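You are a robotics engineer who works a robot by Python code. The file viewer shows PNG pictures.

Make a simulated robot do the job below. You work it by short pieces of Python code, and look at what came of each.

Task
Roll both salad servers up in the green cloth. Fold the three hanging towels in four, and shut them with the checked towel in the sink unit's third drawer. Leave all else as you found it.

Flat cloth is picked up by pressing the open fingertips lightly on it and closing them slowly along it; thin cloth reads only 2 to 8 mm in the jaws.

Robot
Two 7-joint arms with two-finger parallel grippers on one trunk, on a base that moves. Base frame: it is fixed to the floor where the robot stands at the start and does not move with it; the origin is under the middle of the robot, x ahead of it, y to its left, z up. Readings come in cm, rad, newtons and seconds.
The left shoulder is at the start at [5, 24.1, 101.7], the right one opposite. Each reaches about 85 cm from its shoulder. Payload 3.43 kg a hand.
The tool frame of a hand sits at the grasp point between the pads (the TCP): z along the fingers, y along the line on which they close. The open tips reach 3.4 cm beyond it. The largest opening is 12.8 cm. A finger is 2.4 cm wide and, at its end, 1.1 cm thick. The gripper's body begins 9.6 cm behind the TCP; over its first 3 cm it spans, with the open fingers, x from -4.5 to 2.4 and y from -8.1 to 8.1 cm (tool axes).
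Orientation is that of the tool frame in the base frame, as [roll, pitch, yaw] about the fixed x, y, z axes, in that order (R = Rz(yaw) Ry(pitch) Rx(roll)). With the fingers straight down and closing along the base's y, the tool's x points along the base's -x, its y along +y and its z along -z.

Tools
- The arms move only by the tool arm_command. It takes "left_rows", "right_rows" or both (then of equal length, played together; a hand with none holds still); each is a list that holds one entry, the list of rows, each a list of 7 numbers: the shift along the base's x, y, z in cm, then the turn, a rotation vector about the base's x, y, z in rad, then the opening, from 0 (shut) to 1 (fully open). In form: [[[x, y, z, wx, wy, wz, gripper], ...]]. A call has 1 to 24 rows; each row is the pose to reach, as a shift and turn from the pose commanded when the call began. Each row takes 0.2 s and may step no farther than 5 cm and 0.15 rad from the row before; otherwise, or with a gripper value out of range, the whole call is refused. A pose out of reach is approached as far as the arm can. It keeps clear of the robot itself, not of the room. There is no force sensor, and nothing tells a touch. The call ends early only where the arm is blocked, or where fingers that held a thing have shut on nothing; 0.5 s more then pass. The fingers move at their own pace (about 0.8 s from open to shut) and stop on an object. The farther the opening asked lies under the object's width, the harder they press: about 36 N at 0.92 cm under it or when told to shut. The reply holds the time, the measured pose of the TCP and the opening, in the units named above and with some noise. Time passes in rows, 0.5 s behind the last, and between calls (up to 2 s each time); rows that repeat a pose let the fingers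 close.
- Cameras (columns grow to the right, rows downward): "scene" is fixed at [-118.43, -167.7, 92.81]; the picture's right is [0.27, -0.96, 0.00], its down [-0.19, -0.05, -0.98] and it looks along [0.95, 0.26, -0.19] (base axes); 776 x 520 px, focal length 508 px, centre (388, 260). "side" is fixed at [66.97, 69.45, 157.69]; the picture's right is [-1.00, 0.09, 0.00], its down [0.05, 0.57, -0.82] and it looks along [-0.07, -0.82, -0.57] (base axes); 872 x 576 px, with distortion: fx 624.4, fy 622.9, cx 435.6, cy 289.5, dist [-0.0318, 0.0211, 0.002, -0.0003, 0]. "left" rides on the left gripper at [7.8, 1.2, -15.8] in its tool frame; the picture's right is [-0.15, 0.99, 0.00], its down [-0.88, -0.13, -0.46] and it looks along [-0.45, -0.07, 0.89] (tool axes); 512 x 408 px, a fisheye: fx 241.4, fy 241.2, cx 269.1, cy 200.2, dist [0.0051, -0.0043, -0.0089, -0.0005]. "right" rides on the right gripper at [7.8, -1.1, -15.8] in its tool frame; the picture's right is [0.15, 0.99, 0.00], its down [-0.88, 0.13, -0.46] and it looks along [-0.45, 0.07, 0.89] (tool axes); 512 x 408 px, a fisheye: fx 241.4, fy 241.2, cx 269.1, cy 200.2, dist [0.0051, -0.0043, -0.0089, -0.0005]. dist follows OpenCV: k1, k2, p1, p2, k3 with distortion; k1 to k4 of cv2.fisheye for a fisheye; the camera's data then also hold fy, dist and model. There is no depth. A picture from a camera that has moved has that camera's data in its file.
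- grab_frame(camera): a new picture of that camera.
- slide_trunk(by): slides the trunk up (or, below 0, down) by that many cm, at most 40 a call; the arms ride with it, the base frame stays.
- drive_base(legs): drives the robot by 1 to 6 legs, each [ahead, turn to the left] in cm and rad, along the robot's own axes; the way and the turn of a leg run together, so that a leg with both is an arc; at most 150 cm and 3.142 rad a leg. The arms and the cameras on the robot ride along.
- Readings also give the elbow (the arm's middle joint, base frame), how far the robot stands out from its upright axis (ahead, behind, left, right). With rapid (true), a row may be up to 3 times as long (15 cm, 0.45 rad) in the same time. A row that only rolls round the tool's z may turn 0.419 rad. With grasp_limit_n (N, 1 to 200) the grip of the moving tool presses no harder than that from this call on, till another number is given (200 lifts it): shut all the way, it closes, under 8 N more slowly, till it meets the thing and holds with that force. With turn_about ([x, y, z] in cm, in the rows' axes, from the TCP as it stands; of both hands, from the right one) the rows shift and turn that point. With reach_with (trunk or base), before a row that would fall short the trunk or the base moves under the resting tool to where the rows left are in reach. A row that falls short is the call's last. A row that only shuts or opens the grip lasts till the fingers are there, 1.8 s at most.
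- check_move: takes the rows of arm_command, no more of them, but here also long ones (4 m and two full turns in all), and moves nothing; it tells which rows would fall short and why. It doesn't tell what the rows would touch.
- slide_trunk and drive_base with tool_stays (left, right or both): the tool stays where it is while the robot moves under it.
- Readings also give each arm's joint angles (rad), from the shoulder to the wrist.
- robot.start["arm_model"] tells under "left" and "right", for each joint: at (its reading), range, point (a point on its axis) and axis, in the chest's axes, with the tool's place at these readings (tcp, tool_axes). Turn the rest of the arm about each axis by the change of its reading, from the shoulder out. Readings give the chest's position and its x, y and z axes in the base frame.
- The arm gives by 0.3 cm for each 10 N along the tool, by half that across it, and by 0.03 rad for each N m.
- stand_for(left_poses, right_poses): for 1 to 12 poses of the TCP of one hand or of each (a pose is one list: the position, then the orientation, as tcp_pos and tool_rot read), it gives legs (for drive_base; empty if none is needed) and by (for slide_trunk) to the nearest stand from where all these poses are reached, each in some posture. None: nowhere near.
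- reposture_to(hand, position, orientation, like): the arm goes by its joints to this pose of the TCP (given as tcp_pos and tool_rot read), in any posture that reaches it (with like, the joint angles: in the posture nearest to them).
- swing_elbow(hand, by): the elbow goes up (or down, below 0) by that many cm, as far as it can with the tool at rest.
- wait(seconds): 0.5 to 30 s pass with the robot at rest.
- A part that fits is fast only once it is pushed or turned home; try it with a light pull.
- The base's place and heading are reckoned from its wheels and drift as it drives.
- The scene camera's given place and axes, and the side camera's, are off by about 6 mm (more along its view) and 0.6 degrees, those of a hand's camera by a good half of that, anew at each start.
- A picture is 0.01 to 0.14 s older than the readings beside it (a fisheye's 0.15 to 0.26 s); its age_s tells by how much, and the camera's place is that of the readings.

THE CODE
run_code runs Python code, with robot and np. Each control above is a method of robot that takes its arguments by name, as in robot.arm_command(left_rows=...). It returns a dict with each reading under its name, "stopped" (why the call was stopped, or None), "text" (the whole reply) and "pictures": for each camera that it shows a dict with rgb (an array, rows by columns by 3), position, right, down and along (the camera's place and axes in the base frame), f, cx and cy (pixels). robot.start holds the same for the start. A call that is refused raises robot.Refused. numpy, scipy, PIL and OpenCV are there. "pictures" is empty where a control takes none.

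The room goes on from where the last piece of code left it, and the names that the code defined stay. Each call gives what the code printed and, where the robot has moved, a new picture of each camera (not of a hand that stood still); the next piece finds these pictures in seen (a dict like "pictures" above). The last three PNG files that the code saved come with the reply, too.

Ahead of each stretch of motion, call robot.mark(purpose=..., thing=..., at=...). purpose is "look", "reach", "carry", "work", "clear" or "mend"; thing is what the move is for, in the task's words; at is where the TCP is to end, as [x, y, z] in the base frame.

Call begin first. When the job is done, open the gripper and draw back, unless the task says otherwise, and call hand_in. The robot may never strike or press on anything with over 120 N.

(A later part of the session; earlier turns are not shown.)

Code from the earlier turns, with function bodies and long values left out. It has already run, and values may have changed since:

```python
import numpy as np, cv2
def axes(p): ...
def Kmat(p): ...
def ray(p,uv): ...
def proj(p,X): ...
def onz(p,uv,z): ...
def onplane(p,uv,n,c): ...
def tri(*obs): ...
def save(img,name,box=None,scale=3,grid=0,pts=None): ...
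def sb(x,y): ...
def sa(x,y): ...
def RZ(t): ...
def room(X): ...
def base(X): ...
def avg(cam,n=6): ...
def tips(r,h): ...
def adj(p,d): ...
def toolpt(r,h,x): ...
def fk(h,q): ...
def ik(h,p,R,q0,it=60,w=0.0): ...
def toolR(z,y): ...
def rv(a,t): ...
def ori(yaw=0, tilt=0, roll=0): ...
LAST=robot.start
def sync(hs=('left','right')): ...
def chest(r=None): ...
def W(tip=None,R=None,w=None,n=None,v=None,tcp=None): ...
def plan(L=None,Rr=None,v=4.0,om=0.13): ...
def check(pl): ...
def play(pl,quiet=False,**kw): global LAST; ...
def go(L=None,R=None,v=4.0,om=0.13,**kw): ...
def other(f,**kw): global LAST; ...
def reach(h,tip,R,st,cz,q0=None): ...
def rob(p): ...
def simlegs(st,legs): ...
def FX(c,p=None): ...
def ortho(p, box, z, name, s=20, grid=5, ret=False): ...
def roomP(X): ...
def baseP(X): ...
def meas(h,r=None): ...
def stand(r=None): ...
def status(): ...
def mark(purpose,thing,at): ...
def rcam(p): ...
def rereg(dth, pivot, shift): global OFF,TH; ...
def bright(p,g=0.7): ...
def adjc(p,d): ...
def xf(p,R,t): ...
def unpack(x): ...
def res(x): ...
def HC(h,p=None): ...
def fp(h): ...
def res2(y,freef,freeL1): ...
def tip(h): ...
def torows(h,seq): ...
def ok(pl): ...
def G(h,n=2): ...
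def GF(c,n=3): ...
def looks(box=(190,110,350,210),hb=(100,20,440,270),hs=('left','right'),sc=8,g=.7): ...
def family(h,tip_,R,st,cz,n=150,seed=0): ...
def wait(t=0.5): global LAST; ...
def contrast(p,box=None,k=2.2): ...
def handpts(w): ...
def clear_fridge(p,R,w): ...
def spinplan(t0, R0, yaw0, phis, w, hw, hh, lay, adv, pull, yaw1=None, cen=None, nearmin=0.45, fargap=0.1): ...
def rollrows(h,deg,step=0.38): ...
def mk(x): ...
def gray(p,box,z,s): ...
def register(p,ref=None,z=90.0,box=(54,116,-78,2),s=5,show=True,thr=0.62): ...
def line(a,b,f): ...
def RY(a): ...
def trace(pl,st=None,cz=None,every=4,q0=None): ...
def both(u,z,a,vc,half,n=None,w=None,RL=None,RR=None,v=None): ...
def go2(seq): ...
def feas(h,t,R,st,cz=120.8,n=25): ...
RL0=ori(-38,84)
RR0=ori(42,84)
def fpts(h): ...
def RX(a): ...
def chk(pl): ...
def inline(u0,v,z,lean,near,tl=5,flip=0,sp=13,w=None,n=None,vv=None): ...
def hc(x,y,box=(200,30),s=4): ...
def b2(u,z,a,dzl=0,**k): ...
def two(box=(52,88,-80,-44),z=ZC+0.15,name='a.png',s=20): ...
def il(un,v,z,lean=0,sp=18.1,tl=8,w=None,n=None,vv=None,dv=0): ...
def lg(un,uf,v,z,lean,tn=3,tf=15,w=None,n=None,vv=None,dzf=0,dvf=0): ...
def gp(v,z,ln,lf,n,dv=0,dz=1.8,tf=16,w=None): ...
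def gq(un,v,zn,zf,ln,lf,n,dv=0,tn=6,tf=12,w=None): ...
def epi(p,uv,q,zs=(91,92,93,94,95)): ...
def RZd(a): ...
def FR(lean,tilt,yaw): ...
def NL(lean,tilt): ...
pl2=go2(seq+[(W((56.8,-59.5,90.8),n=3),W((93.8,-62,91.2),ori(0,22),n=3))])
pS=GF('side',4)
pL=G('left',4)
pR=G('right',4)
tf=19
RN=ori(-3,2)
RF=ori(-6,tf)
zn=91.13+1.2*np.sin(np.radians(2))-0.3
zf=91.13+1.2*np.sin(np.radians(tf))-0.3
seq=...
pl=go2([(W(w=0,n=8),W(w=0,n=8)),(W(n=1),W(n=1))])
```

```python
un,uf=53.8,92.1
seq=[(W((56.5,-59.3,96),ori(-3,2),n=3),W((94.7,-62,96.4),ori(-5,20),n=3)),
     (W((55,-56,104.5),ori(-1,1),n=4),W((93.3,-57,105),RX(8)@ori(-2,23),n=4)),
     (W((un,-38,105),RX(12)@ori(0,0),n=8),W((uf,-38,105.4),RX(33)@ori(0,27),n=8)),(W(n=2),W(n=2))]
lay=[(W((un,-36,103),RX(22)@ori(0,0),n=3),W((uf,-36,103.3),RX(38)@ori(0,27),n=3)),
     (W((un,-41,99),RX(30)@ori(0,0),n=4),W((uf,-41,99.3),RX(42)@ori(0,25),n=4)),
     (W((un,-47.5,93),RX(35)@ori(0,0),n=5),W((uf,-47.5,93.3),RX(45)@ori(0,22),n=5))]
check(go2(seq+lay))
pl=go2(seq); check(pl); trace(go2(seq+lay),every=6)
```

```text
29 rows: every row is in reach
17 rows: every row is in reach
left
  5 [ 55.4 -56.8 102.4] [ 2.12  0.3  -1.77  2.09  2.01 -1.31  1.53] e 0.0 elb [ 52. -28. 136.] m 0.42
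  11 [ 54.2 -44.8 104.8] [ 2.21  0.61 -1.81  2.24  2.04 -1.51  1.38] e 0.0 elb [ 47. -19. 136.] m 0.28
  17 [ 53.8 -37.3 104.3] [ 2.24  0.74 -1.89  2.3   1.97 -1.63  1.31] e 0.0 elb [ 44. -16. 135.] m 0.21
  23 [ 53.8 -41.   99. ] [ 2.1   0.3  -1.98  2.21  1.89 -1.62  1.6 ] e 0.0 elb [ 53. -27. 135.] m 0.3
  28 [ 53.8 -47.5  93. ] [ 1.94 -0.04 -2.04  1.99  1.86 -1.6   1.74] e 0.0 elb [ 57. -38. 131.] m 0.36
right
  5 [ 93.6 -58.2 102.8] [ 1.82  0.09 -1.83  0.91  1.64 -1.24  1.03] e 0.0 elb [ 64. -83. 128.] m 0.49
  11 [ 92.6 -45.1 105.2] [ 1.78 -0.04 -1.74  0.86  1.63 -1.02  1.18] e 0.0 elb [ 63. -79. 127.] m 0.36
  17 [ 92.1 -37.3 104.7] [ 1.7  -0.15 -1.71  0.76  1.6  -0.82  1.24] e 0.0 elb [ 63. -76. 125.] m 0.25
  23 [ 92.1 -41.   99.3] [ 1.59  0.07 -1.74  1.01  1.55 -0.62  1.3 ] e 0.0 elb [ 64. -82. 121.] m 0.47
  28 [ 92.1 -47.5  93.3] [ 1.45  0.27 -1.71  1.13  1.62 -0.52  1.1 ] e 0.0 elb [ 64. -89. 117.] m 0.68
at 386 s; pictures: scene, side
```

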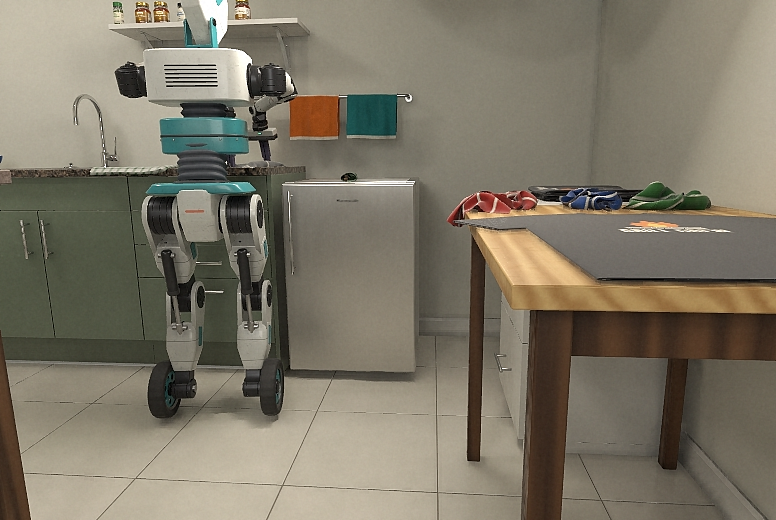

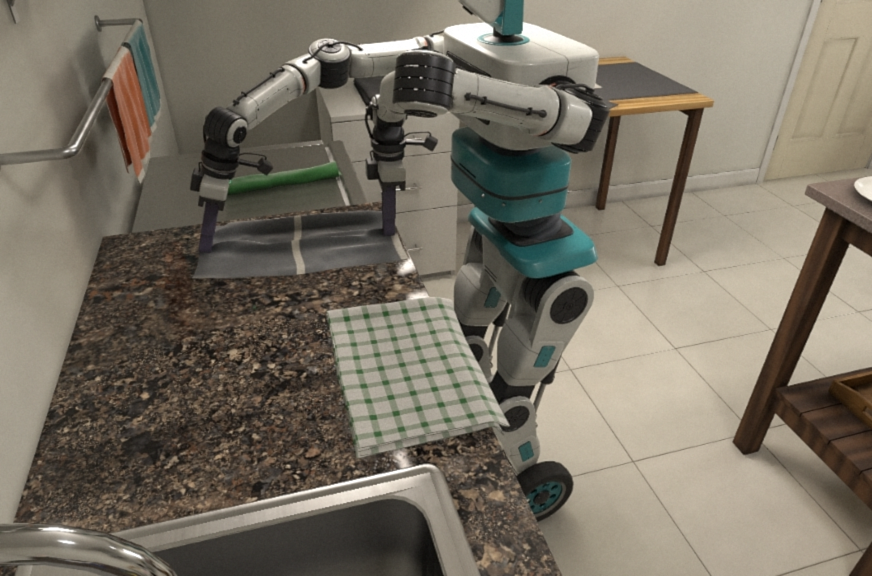

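```python
mark('work','grey towel',(un,-38.7,108.3))
r=play(pl)
pS=GF('side',3); pL=G('left',3); pR=G('right',3)
save(bright(pS,.7),'s.png',(170,170,450,330),5,10)
looks(box=None,hb=(100,0,460,270))
```

```text
left tip [ 53.79 -37.99 105.03] err [-0.01  0.    0.02] rot err [0.002, 0.0, 0.0] w 0.24 q [ 2.25  0.77 -1.88  2.29  2.   -1.62  1.28] elbow [ 43. -16. 135.]
right tip [ 92.13 -38.06 105.44] err [ 0.04 -0.08  0.03] rot err [0.005, -0.002, 0.008] w 0.24 q [ 1.74 -0.15 -1.74  0.75  1.66 -0.84  1.21] elbow [ 62. -76. 125.]
t 389.8 stand [25.619, -62.76, 0.125] chest z 120.77 out [70.0, 28.0, 51.0, 30.0] stopped None
at 392 s; pictures: scene, right, left, side, s.png, h.png
```

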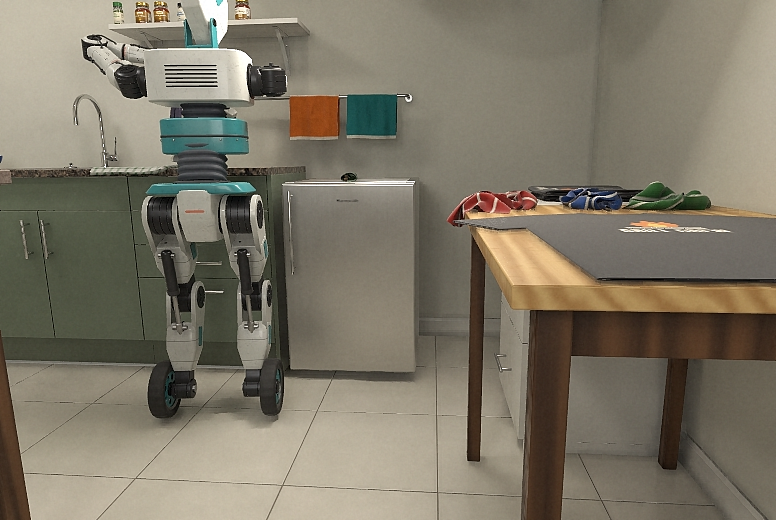

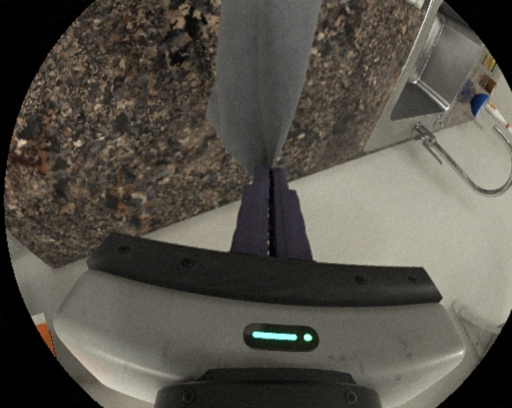

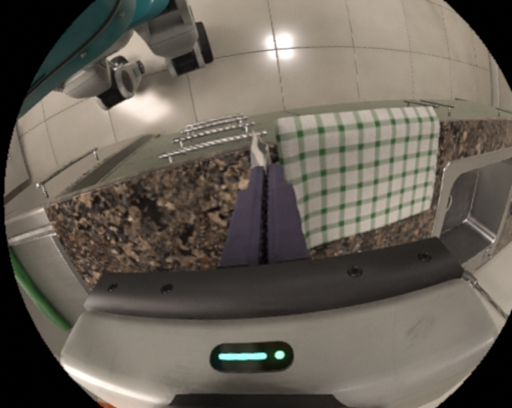

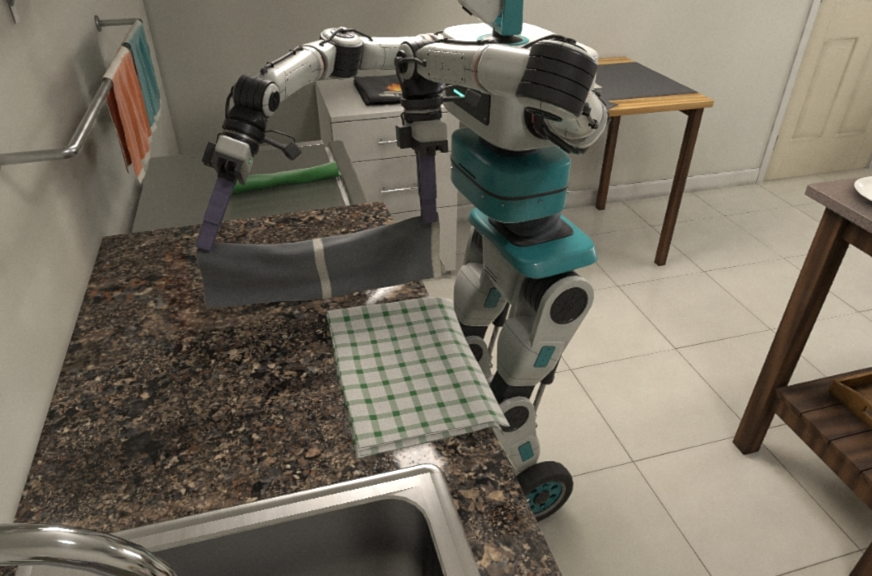

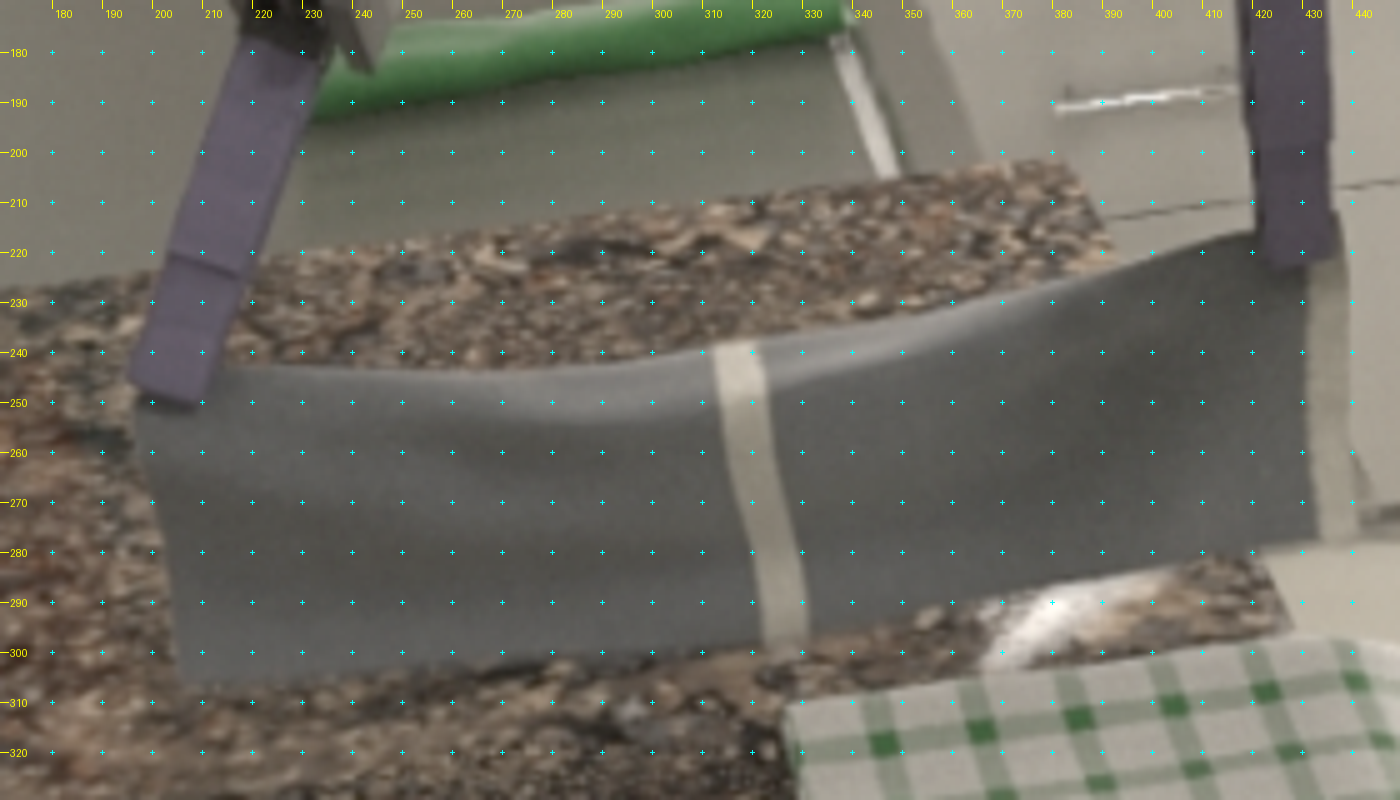

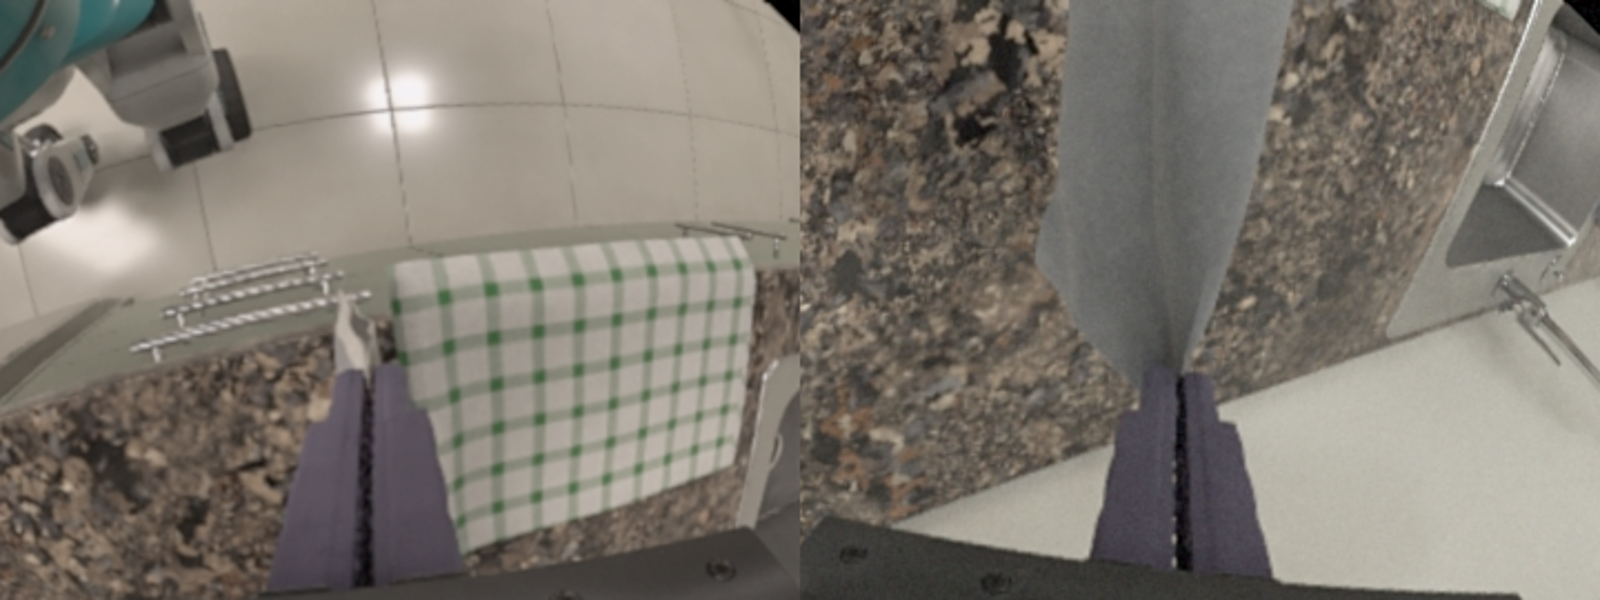

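```python
lay=[(W((un,-35.2,103.4),RX(22)@ori(0,0),n=3),W((uf,-35.6,103.7),RX(38)@ori(0,27),n=3)),
     (W((un,-38.5,101),RX(27)@ori(0,0),n=3),W((uf,-38.8,101.3),RX(41)@ori(0,26),n=3)),
     (W((un,-43.5,96.3),RX(33)@ori(0,0),n=4),W((uf,-43.7,96.7),RX(44)@ori(0,24),n=4)),
     (W((un,-47.3,92.6),RX(38)@ori(0,0),n=4),W((uf,-47.4,93.0),RX(47)@ori(0,22),n=4)),(W(n=1),W(n=1))]
pl=go2(lay); check(pl)
mark('work','grey towel',(un,-49.4,95.3))
r=play(pl)
pS=GF('side',4); pL=G('left',4); pR=G('right',4)
save(bright(pS,.7),'s.png',(190,230,450,330),6,10)
ortho(pL,(46,76,-58,-30),91.3,'a.png',s=30)
ortho(pR,(66,102,-58,-30),91.3,'b.png',s=30)
```

```text
15 rows: every row is in reach
left tip [ 53.73 -47.29  92.62] err [-0.06  0.03  0.03] rot err [-0.007, 0.002, 0.001] w 0.24 q [ 1.92 -0.09 -2.06  1.95  1.87 -1.62  1.74] elbow [ 57. -39. 130.]
right tip [ 92.06 -47.42  92.97] err [-0.03 -0.03 -0.03] rot err [0.002, 0.003, 0.003] w 0.24 q [ 1.43  0.29 -1.7   1.13  1.68 -0.48  1.04] elbow [ 64. -89. 116.]
t 395.7 stand [25.619, -62.76, 0.125] chest z 120.77 out [69.0, 28.0, 30.0, 38.0] stopped None
at 396 s; pictures: scene, right, left, side, s.png, a.png, b.png
```

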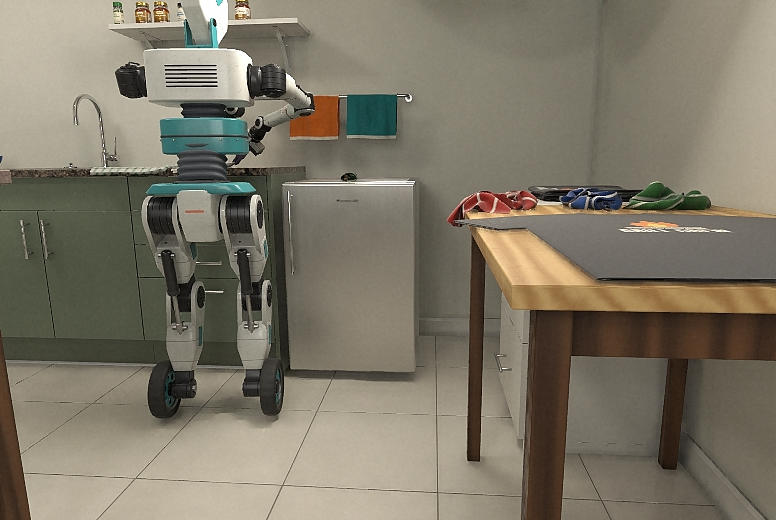

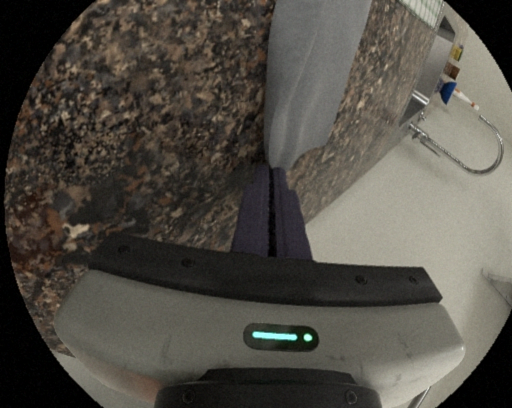

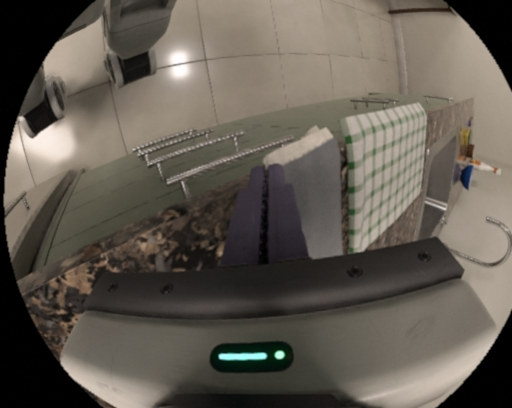

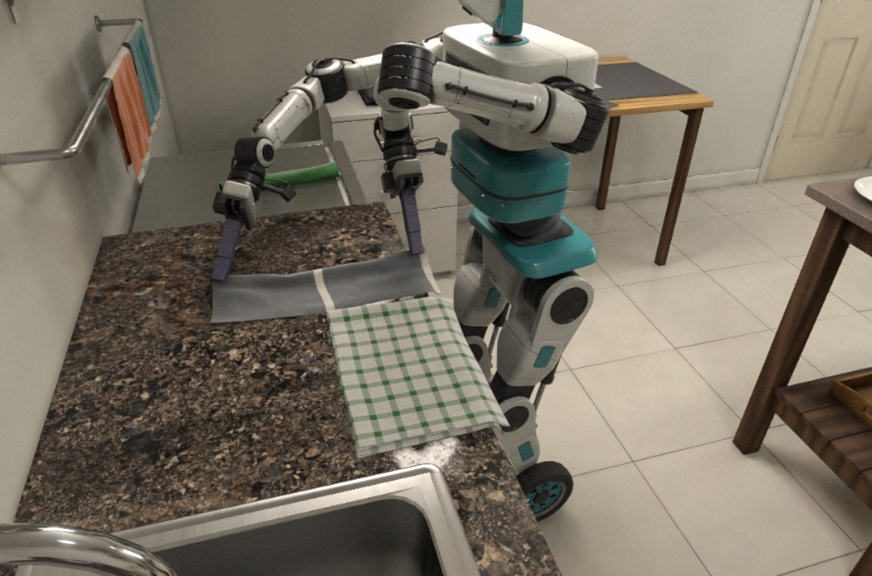

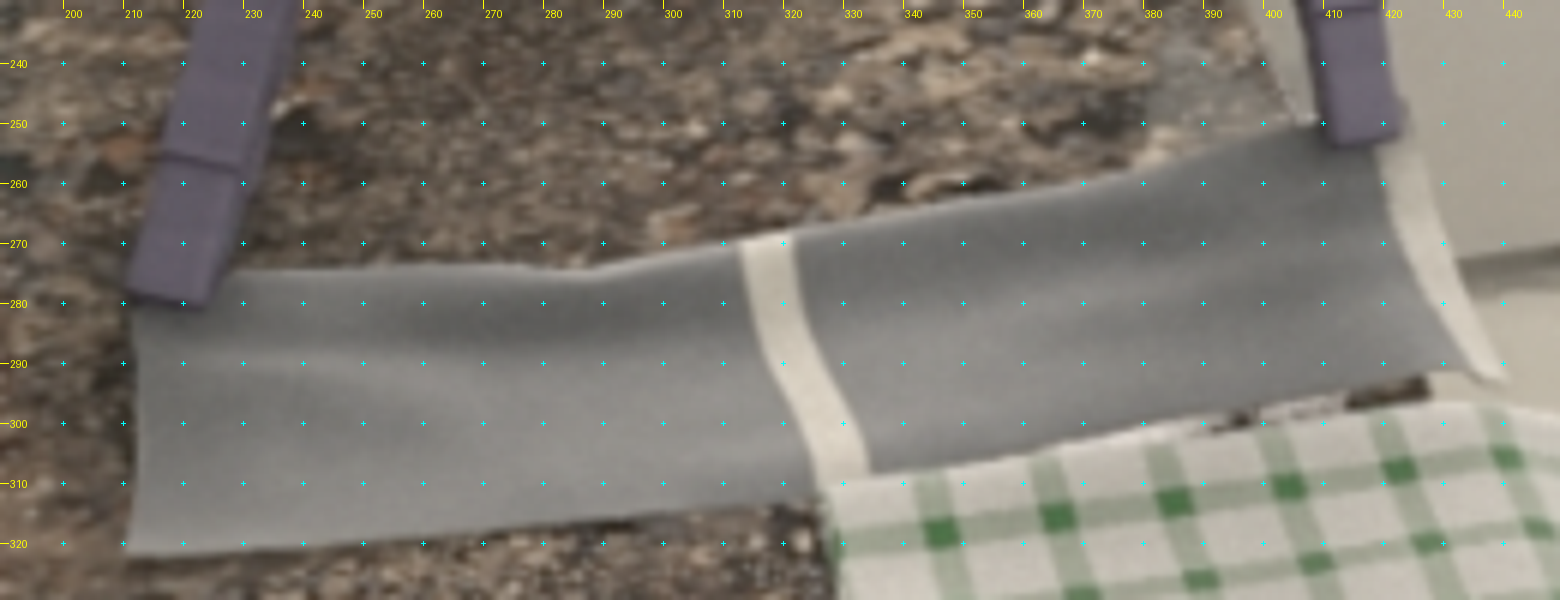

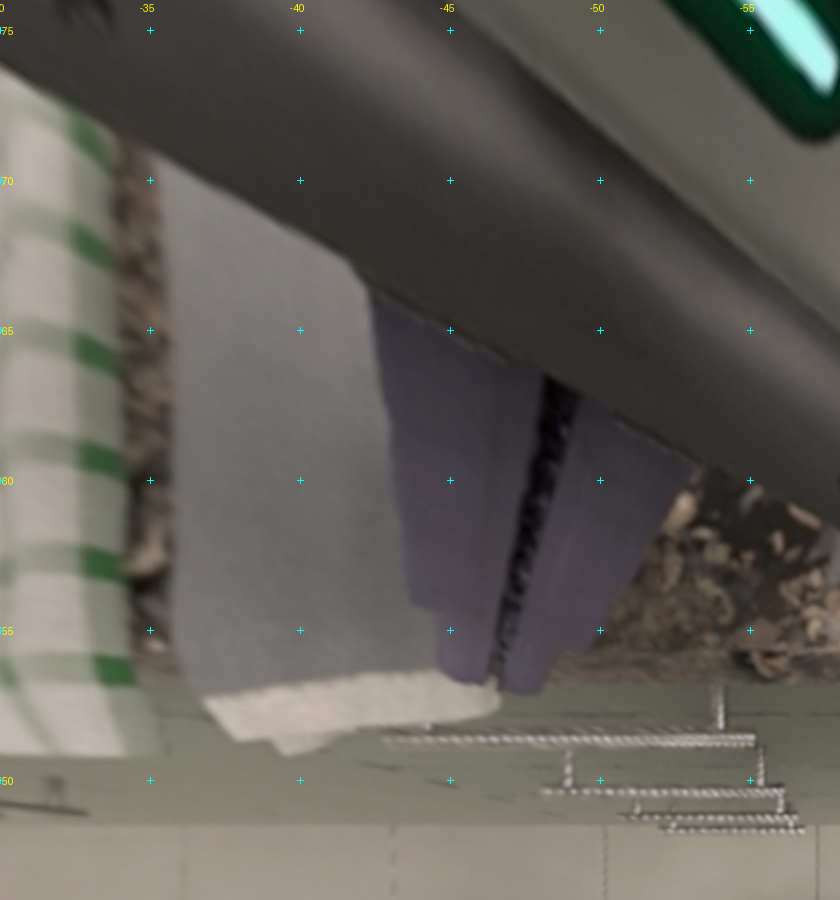

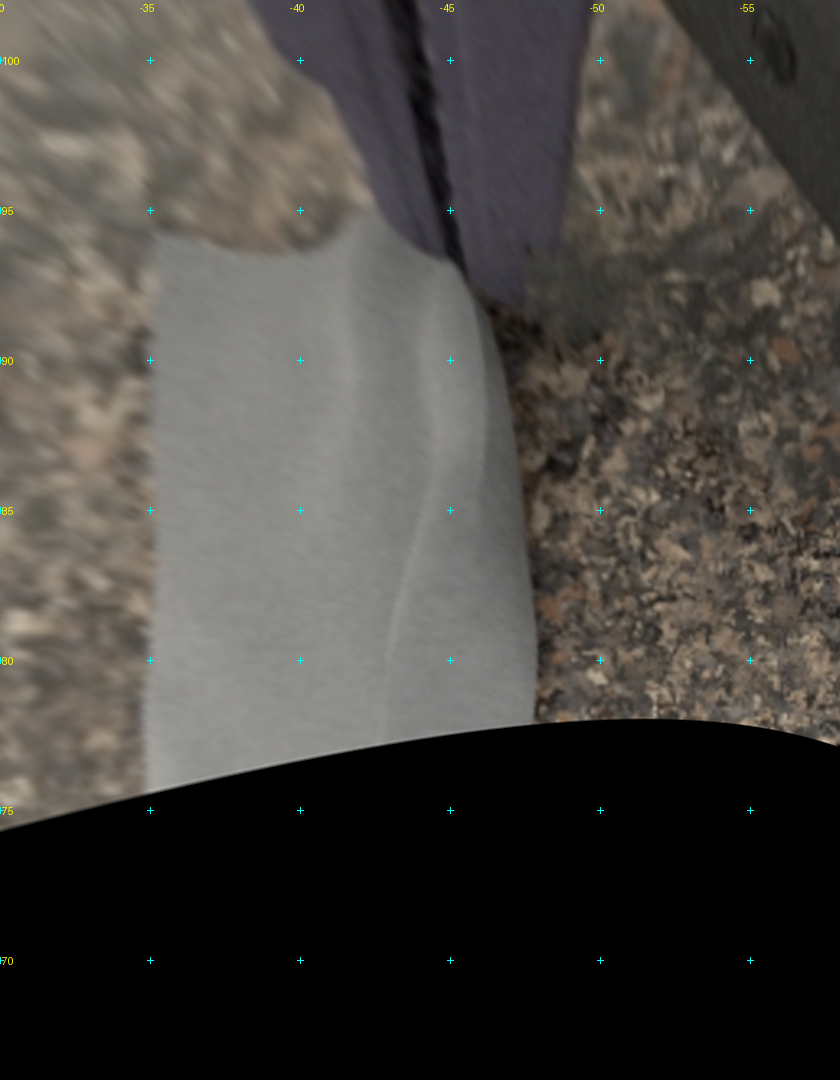

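```python
seq=[(W((un,-47.0,92.9),w=1.7,n=3),W((uf,-47.1,93.3),w=1.7,n=3)),
     (W((un,-51,97),RX(33)@ori(0,0),n=3),W((uf-1,-51.5,97),RX(43)@ori(0,24),n=3)),
     (W((56,-53,104),RX(15)@ori(0,10),w=4,n=4),W((89,-60,104),RX(25)@ori(0,35),w=4,n=4)),(W(n=1),W(n=1))]
pl=go2(seq); check(pl)
mark('clear','grey towel',(56,-54,107))
r=play(pl)
pS=GF('side',4); pL=G('left',4); pR=G('right',4)
save(bright(pS,.7),'s.png',(190,230,450,330),6,10)
ortho(pL,(46,76,-58,-30),91.3,'a.png',s=30)
ortho(pR,(66,102,-58,-30),91.3,'b.png',s=30)
```

```text
11 rows: every row is in reach
left tip [ 55.98 -52.96 104.03] err [-0.02  0.04  0.03] rot err [-0.0, -0.0, -0.001] w 3.96 q [ 2.14  0.2  -1.7   2.11  1.91 -1.57  1.68] elbow [ 53. -31. 137.]
right tip [ 89.04 -60.05 104.  ] err [ 0.05 -0.07 -0.  ] rot err [0.003, 0.001, 0.004] w 4.03 q [ 1.91  0.52 -1.92  1.69  1.26 -0.84  1.62] elbow [ 61. -96. 129.]
t 398.4 stand [25.619, -62.76, 0.125] chest z 120.82 out [65.0, 28.0, 34.0, 45.0] stopped None
at 398 s; pictures: scene, right, left, side, s.png, a.png, b.png
```

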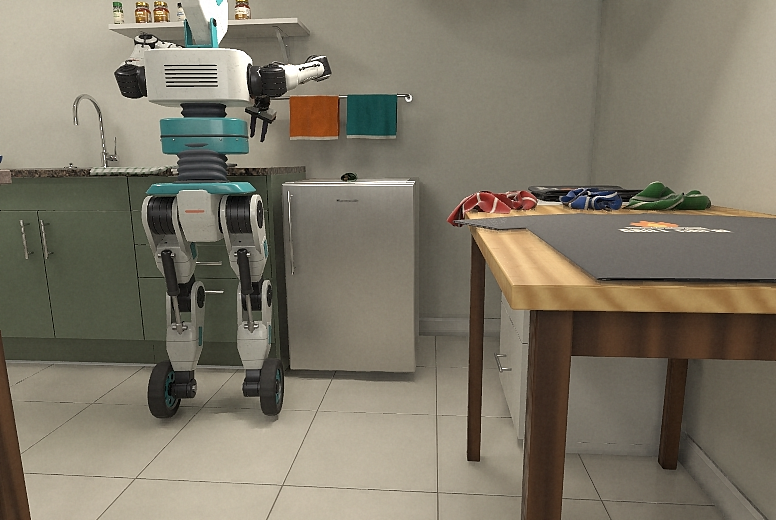

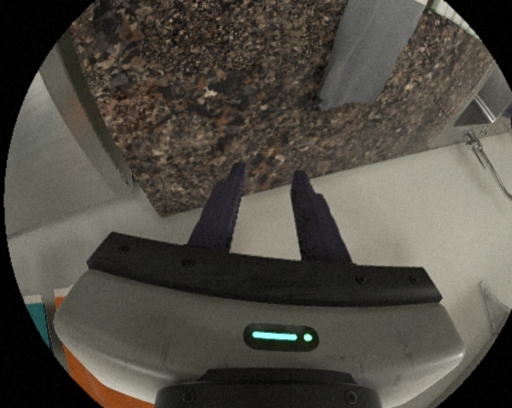

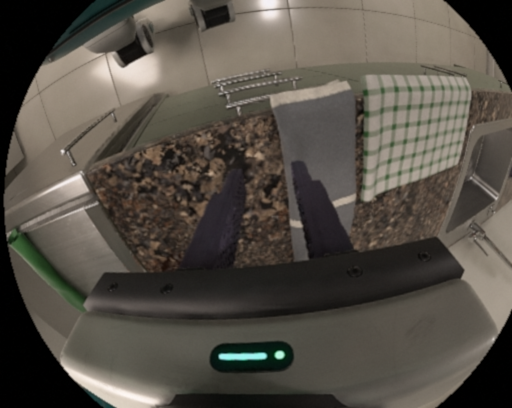

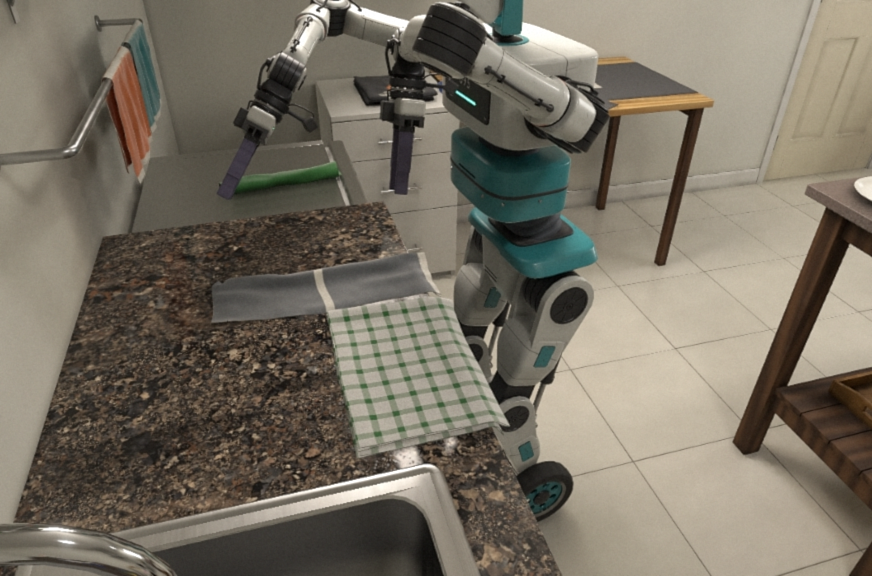

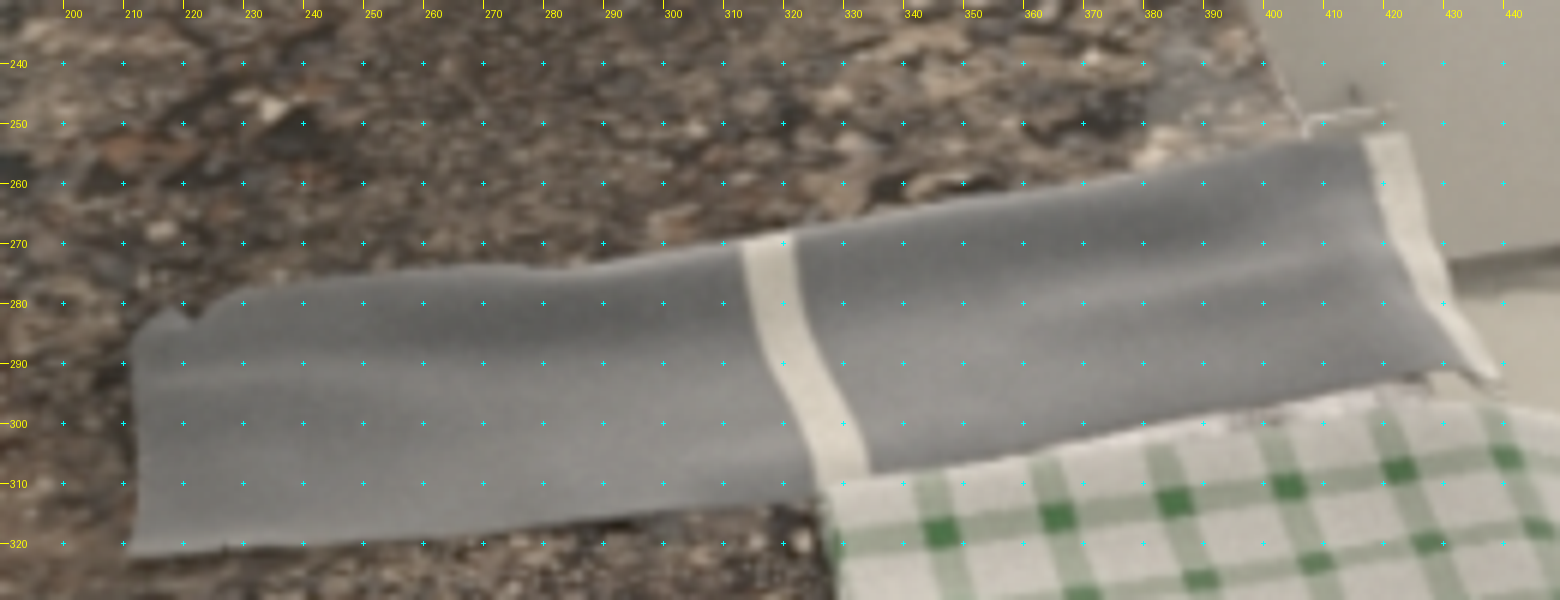

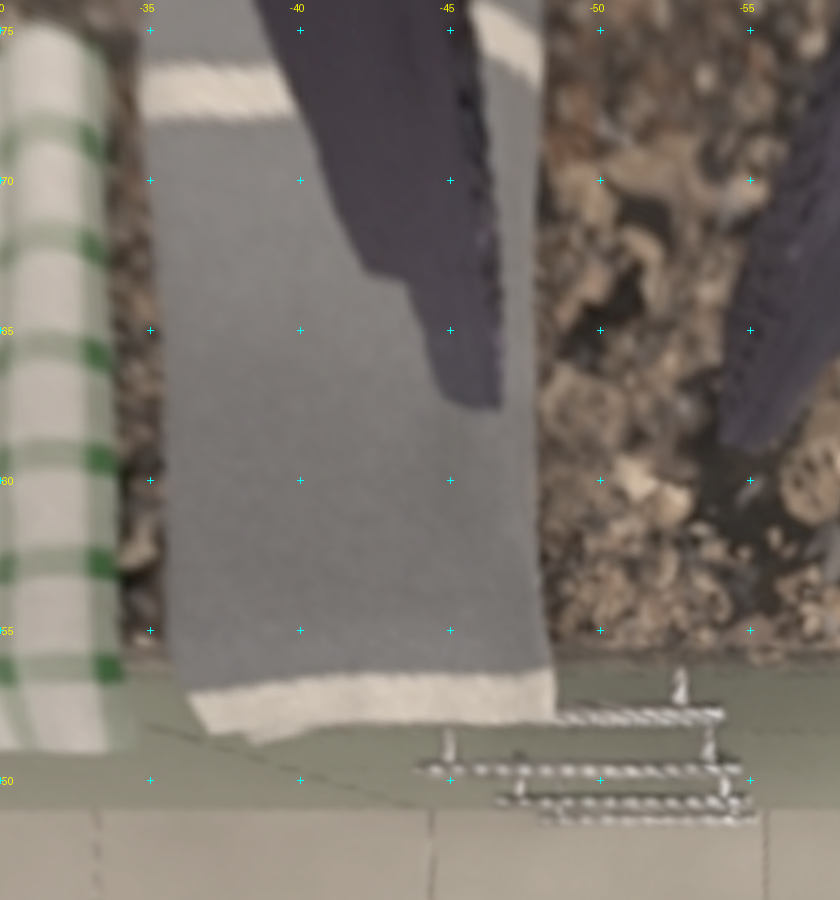

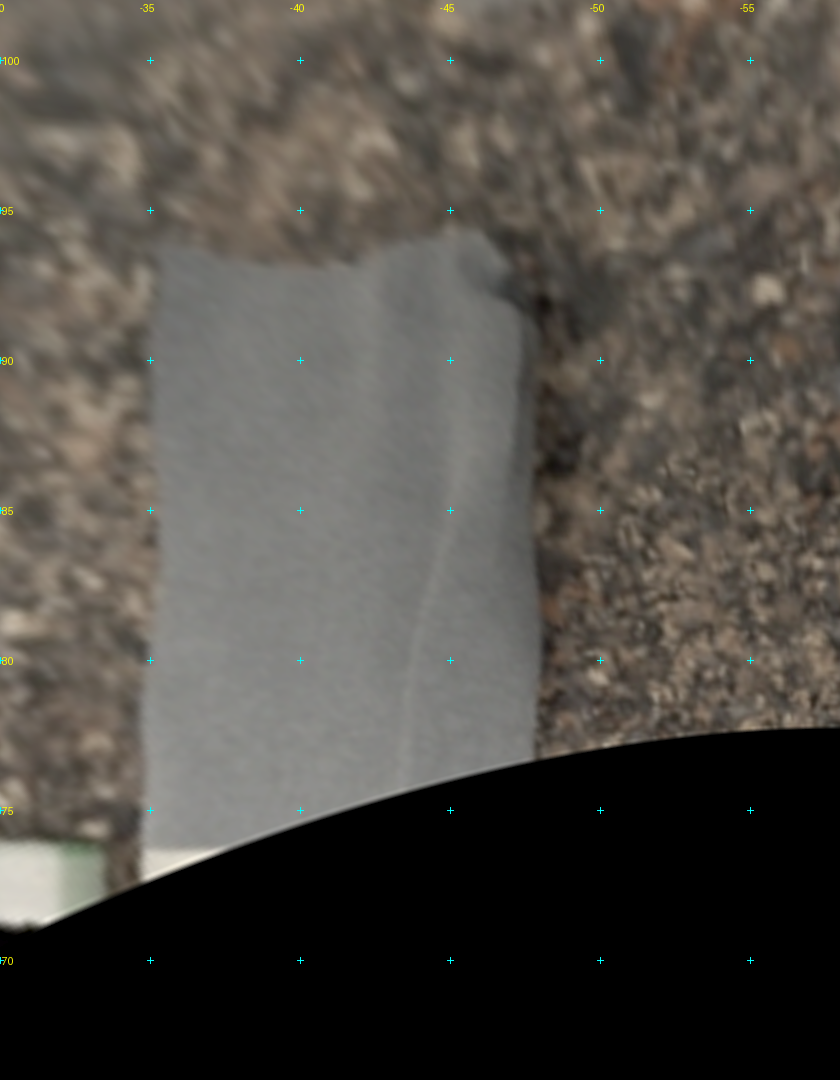

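```python
def wrist_d(h,t,R,st,cz):
    s=np.array([st[0],st[1],cz])+RZ(st[2])@np.array([5,24.1 if h=='left' else -24.1,0]); return np.linalg.norm(np.array(t)-27*R[:,2]-s)
st0=stand()
for hd in (0.125,0.05,0,-0.1):
  for cz in (120.8,112):
    st=(st0[0],st0[1],hd); o=[]
    for y in (25,38):
        R=ori(-y,84); o.append(round(wrist_d('left',(106,-70.4,105.2),R,st,cz),1))
    for y in (15,25,42):
        R=ori(y,84); o.append(round(wrist_d('right',(106,-95.8,105),R,st,cz),1))
    print(hd,cz,o)
print(RL0,RR0)
```

```text
0.125 120.8 [np.float64(59.4), np.float64(60.7), np.float64(51.1), np.float64(54.1), np.float64(60.7)]
0.125 112 [np.float64(58.1), np.float64(59.5), np.float64(49.6), np.float64(52.7), np.float64(59.5)]
0.05 120.8 [np.float64(57.6), np.float64(58.9), np.float64(52.5), np.float64(55.5), np.float64(62.0)]
0.05 112 [np.float64(56.3), np.float64(57.7), np.float64(51.1), np.float64(54.1), np.float64(60.8)]
0 120.8 [np.float64(56.4), np.float64(57.7), np.float64(53.5), np.float64(56.4), np.float64(63.0)]
0 112 [np.float64(55.1), np.float64(56.5), np.float64(52.1), np.float64(55.1), np.float64(61.8)]
-0.1 120.8 [np.float64(54.1), np.float64(55.3), np.float64(55.7), np.float64(58.5), np.float64(65.0)]
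-0.1 112 [np.float64(52.7), np.float64(54.0), np.float64(54.3), np.float64(57.2), np.float64(63.8)]
[[-0.08  0.62  0.78]
 [ 0.06  0.79 -0.61]
 [-0.99  0.   -0.1 ]] [[-0.08 -0.67  0.74]
 [-0.07  0.74  0.67]
 [-0.99  0.   -0.1 ]]
at 398 s; pictures: none, as the robot has not moved
```

```python
RLo=ori(-32,84); RRo=ori(36,84)
def b2(u,z,a,vc,half,n=None,w=None,v=None): return both(u,z,a,vc,half,n=n,w=w,RL=RLo,RR=RRo,v=v)
vc=-83.1
hover=[(W((75,-60,112),RY(35)@ori(-15,84),w=4,n=6),W((90,-78,110),RY(25)@ori(15,84),w=4,n=6)),
       (W((101,-71.4,105.2),RLo,n=8),W((101,-94.8,105.0),RRo,n=8))]
grasp=[(W((105.9,-70.9,105.2),n=3),W((106,-95.3,105.0),n=3)),(W((105.9,-73.9,105.2),n=2),W((106,-92.3,105.0),n=2))]
pull=[b2(99,107,10,vc,9),b2(92,115,22,vc,9),b2(85,133,35,vc,9),b2(77,149,35,vc,9)]
pl=go2(hover+grasp+pull); check(pl)
for af,ue in ((86,55.3),(100,55.3),(108,55.3),(95,57.5)):
    lay=[b2(88,135,50,-62.3,9),b2(93,128,60,-62.3,9),b2(75,110,75,-62.3,9),b2(ue,93,af,-62.3,9)]
    p2=go2(hover+grasp+pull+lay); print(af,ue,len(p2['left']))
    try: check(p2)
    except Exception as e: print(e)
trace(go2(hover+grasp+pull+[b2(88,135,50,-62.3,9),b2(93,128,60,-62.3,9),b2(75,110,75,-62.3,9),b2(55.3,93,100,-62.3,9)]),every=6)
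```

```text
: row 18 (row 18: the arm is stretched; short by 1.0 cm and 0.017 rad; another posture of the arm reaches the last pose; with reach_with the robot looks for a place from which the rows are in reach)
108 55.3 59
59 rows: left hand would fall short: row 18 (row 18: the arm is stretched; short by 1.0 cm and 0.017 rad; another posture of the arm reaches the last pose; with reach_with the robot looks for a place from which the rows are in reach)
95 57.5 59
59 rows: left hand would fall short: row 18 (row 18: the arm is stretched; short by 1.0 cm and 0.017 rad; another posture of the arm reaches the last pose; with reach_with the robot looks for a place from which the rows are in reach)
left
  5 [ 72.3 -59.  110.9] [ 2.11  0.41 -1.73  2.16  1.23 -1.21  1.64] e 0.0 elb [ 51. -24. 136.] m 0.35
  11 [ 91.2 -67.1 107.8] [ 1.7   0.24 -1.87  1.64  0.29 -0.74  1.71] e 0.0 elb [ 57. -29. 124.] m 0.64
  17 [105.9 -70.9 105.2] [ 1.26 -0.18 -1.31  0.53 -0.72 -0.01  1.87] e 0.0 elb [ 57. -42. 112.] m 0.22
  23 [ 94.3 -74.1 112.3] [ 2.08 -0.1  -2.28  1.31  0.46 -0.29  2.19] e 0.0 elb [ 55. -39. 135.] m 0.29
  28 [ 86.4 -74.1 129.4] [ 2.7  -0.23 -2.55  1.29  0.37  0.39  2.98] e 0.04 elb [ 43. -44. 147.] m 0.02
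  29 [ 85.  -74.1 133. ] [ 2.75 -0.2  -2.55  1.24  0.39  0.5   2.98] e 0.085 elb [ 42. -44. 148.] m 0.02
  30 [ 83.4 -74.1 136.2] [ 2.81 -0.18 -2.55  1.24  0.41  0.56  2.98] e 0.108 elb [ 40. -44. 149.] m 0.02
  31 [ 81.8 -74.1 139.4] [ 2.86 -0.17 -2.55  1.22  0.43  0.61  2.98] e 0.134 elb [ 38. -43. 150.] m 0.02
  32 [ 80.2 -74.1 142.6] [ 2.9  -0.15 -2.55  1.2   0.44  0.67  2.98] e 0.164 elb [ 37. -43. 150.] m 0.02
  33 [ 78.6 -74.1 145.8] [ 2.94 -0.14 -2.55  1.16  0.45  0.73  2.98] e 0.197 elb [ 36. -43. 150.] m 0.02
  34 [ 77.  -74.1 149. ] [ 2.95 -0.13 -2.55  1.08  0.45  0.81  2.98] e 0.234 elb [ 36. -42. 151.] m 0.02
  35 [ 78.6 -71.1 147. ] [ 2.91 -0.08 -2.55  1.11  0.39  0.83  2.98] e 0.212 elb [ 37. -41. 150.] m 0.02
  36 [ 80.1 -68.2 145. ] [ 2.85 -0.03 -2.55  1.09  0.33  0.87  2.98] e 0.192 elb [ 38. -39. 150.] m 0.02
  37 [ 81.7 -65.2 143. ] [ 2.78  0.01 -2.55  1.06  0.27  0.92  2.98] e 0.173 elb [ 40. -37. 149.] m 0.02
  38 [ 83.3 -62.2 141. ] [ 2.71  0.05 -2.55  1.01  0.21  0.98  2.98] e 0.154 elb [ 42. -36. 148.] m 0.02
  39 [ 84.9 -59.2 139. ] [ 2.64  0.08 -2.55  0.95  0.16  1.05  2.98] e 0.134 elb [ 44. -35. 147.] m 0.02
  40 [ 86.4 -56.3 137. ] [ 2.56  0.11 -2.55  0.86  0.12  1.12  2.98] e 0.111 elb [ 46. -34. 146.] m 0.02
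  41 [ 88.  -53.3 135. ] [ 2.47  0.12 -2.55  0.76  0.08  1.2   2.98] e 0.086 elb [ 48. -33. 144.] m 0.02
  42 [ 89.7 -53.3 132.7] [ 2.36  0.07 -2.55  0.61  0.08  1.28  2.98] e 0.095 elb [ 50. -34. 142.] m 0.02
  43 [ 91.3 -53.3 130.3] [ 2.24  0.02 -2.55  0.42  0.08  1.38  2.98] e 0.109 elb [ 53. -36. 139.] m 0.02
  44 [ 93.  -53.3 128. ] [ 2.25  0.05 -2.55  0.56  0.08  1.3   2.98] e 0.14 elb [ 52. -35. 139.] m 0.02
  45 [ 90.4 -53.3 125.4] [ 2.21  0.05 -2.55  0.54  0.07  1.34  2.98] e 0.118 elb [ 53. -35. 138.] m 0.02
  46 [ 87.9 -53.3 122.9] [ 2.3   0.13 -2.55  0.8   0.07  1.23  2.98] e 0.119 elb [ 51. -32. 140.] m 0.02
  47 [ 85.3 -53.3 120.3] [ 2.35  0.19 -2.55  1.    0.06  1.14  2.98] e 0.123 elb [ 50. -31. 141.] m 0.02
  48 [ 82.7 -53.3 117.7] [ 2.38  0.24 -2.55  1.17  0.05  1.06  2.98] e 0.131 elb [ 49. -29. 142.] m 0.02
  49 [ 80.1 -53.3 115.1] [ 2.39  0.29 -2.55  1.31  0.04  1.    2.98] e 0.14 elb [ 48. -28. 142.] m 0.02
  50 [ 77.6 -53.3 112.6] [ 2.4   0.33 -2.55  1.43  0.03  0.94  2.98] e 0.151 elb [ 48. -27. 142.] m 0.02
  51 [ 75.  -53.3 110. ] [ 2.39  0.37 -2.55  1.54  0.01  0.88  2.98] e 0.163 elb [ 47. -25. 141.] m 0.02
  52 [ 72.2 -53.3 107.6] [ 2.37  0.41 -2.55  1.62 -0.    0.86  2.98] e 0.184 elb [ 47. -24. 140.] m 0.02
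  53 [ 69.4 -53.3 105.1] [ 2.33  0.44 -2.55  1.69 -0.01  0.84  2.98] e 0.205 elb [ 48. -23. 139.] m 0.02
  54 [ 66.6 -53.3 102.7] [ 2.29  0.46 -2.55  1.75 -0.03  0.81  2.98] e 0.225 elb [ 48. -23. 138.] m 0.02
  55 [ 63.7 -53.3 100.3] [ 2.24  0.49 -2.55  1.8  -0.04  0.79  2.98] e 0.243 elb [ 49. -22. 137.] m 0.02
  56 [ 60.9 -53.3  97.9] [ 2.17  0.51 -2.55  1.85 -0.06  0.76  2.98] e 0.26 elb [ 49. -21. 135.] m 0.02
  57 [ 58.1 -53.3  95.4] [ 2.1   0.53 -2.55  1.88 -0.08  0.74  2.98] e 0.274 elb [ 50. -21. 133.] m 0.02
  58 [ 55.3 -53.3  93. ] [ 2.02  0.55 -2.55  1.91 -0.1   0.71  2.98] e 0.286 elb [ 51. -20. 131.] m 0.02
right
  5 [ 89.9 -75.4 109.1] [ 2.07  0.97 -2.07  2.05  0.82 -0.83  1.47] e 0.0 elb [  54. -108.  129.] m 0.46
  11 [ 96.9 -88.5 106.9] [ 1.68  1.28 -1.93  1.68  0.3  -0.01  1.34] e 0.0 elb [  48. -114.  121.] m 0.64
  17 [106.  -95.3 105. ] [ 1.32  0.95 -1.61  0.77  0.25  0.69  1.26] e 0.0 elb [  56. -107.  116.] m 0.74
  23 [ 94.3 -92.1 112.3] [ 2.21  1.32 -2.33  1.55 -0.43  0.44  2.26] e 0.0 elb [  45. -114.  125.] m 0.24
  29 [ 85.  -92.1 133. ] [ 2.92  1.09 -2.55  1.38 -0.62  1.11  2.98] e 0.004 elb [  42. -112.  135.] m 0.02
  30 [ 83.4 -92.1 136.2] [ 2.95  1.02 -2.55  1.3  -0.56  1.19  2.98] e 0.03 elb [  42. -111.  137.] m 0.02
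  31 [ 81.8 -92.1 139.4] [ 2.95  0.93 -2.55  1.17 -0.49  1.29  2.98] e 0.069 elb [  42. -109.  140.] m 0.02
  32 [ 80.2 -92.1 142.6] [ 2.95  0.85 -2.55  1.04 -0.42  1.4   2.98] e 0.094 elb [  42. -108.  141.] m 0.02
  33 [ 78.6 -92.1 145.8] [ 2.95  0.77 -2.55  0.9  -0.37  1.51  2.98] e 0.102 elb [  42. -106.  143.] m 0.02
  34 [ 77.  -92.1 149. ] [ 2.95  0.7  -2.55  0.76 -0.32  1.61  2.98] e 0.094 elb [  42. -104.  145.] m 0.02
  35 [ 78.6 -89.1 147. ] [ 2.95  0.72 -2.55  0.9  -0.33  1.5   2.98] e 0.08 elb [  42. -105.  144.] m 0.02
  36 [ 80.1 -86.2 145. ] [ 2.95  0.74 -2.55  1.04 -0.33  1.39  2.98] e 0.096 elb [  42. -105.  144.] m 0.02
  37 [ 81.7 -83.2 143. ] [ 2.95  0.76 -2.55  1.17 -0.33  1.27  2.98] e 0.143 elb [  42. -106.  143.] m 0.02
  38 [ 83.3 -80.2 141. ] [ 2.81  0.64 -2.55  1.05 -0.24  1.29  2.98] e 0.131 elb [  46. -102.  144.] m 0.02
  39 [ 84.9 -77.2 139. ] [ 2.74  0.59 -2.55  1.05 -0.19  1.24  2.98] e 0.143 elb [  47. -101.  144.] m 0.02
  40 [ 86.4 -74.3 137. ] [ 2.67  0.54 -2.55  1.04 -0.14  1.2   2.98] e 0.152 elb [ 49. -99. 144.] m 0.02
  41 [ 88.  -71.3 135. ] [ 2.6   0.47 -2.55  1.02 -0.1   1.16  2.98] e 0.159 elb [ 51. -97. 144.] m 0.02
  42 [ 89.7 -71.3 132.7] [ 2.52  0.45 -2.55  0.93 -0.08  1.2   2.98] e 0.15 elb [ 53. -96. 143.] m 0.02
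  43 [ 91.3 -71.3 130.3] [ 2.43  0.41 -2.55  0.82 -0.06  1.26  2.98] e 0.14 elb [ 55. -95. 142.] m 0.02
  44 [ 93.  -71.3 128. ] [ 2.32  0.36 -2.55  0.68 -0.04  1.33  2.98] e 0.131 elb [ 57. -93. 140.] m 0.02
  45 [ 90.4 -71.3 125.4] [ 2.38  0.45 -2.55  0.91 -0.06  1.23  2.98] e 0.156 elb [ 56. -96. 140.] m 0.02
  46 [ 87.9 -71.3 122.9] [ 2.42  0.52 -2.55  1.08 -0.08  1.16  2.98] e 0.182 elb [ 55. -98. 140.] m 0.02
  47 [ 85.3 -71.3 120.3] [ 2.43  0.58 -2.55  1.22 -0.1   1.1   2.98] e 0.208 elb [  54. -100.  140.] m 0.02
  48 [ 82.7 -71.3 117.7] [ 2.44  0.64 -2.55  1.35 -0.12  1.06  2.98] e 0.234 elb [  53. -101.  139.] m 0.02
  49 [ 80.1 -71.3 115.1] [ 2.43  0.7  -2.55  1.45 -0.14  1.01  2.98] e 0.259 elb [  53. -103.  138.] m 0.02
  50 [ 77.6 -71.3 112.6] [ 2.41  0.75 -2.55  1.55 -0.16  0.97  2.98] e 0.283 elb [  53. -104.  137.] m 0.02
  51 [ 75.  -71.3 110. ] [ 2.38  0.81 -2.55  1.64 -0.19  0.92  2.98] e 0.305 elb [  53. -105.  136.] m 0.02
  52 [ 72.2 -71.3 107.6] [ 2.34  0.85 -2.55  1.71 -0.2   0.91  2.98] e 0.331 elb [  53. -106.  134.] m 0.02
  53 [ 69.4 -71.3 105.1] [ 2.29  0.88 -2.55  1.77 -0.21  0.88  2.98] e 0.353 elb [  53. -107.  133.] m 0.02
  54 [ 66.6 -71.3 102.7] [ 2.22  0.92 -2.55  1.83 -0.22  0.85  2.98] e 0.37 elb [  53. -108.  132.] m 0.02
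  55 [ 63.7 -71.3 100.3] [ 2.15  0.95 -2.55  1.88 -0.24  0.82  2.98] e 0.381 elb [  53. -108.  130.] m 0.02
  56 [ 60.9 -71.3  97.9] [ 2.08  0.98 -2.55  1.93 -0.25  0.78  2.98] e 0.386 elb [  53. -109.  128.] m 0.02
  57 [ 58.1 -71.3  95.4] [ 1.99  1.   -2.55  1.97 -0.27  0.74  2.98] e 0.384 elb [  53. -109.  126.] m 0.02
  58 [ 55.3 -71.3  93. ] [ 1.9   1.02 -2.55  2.01 -0.29  0.69  2.98] e 0.376 elb [  53. -110.  125.] m 0.02
at 398 s; pictures: scene, side
```

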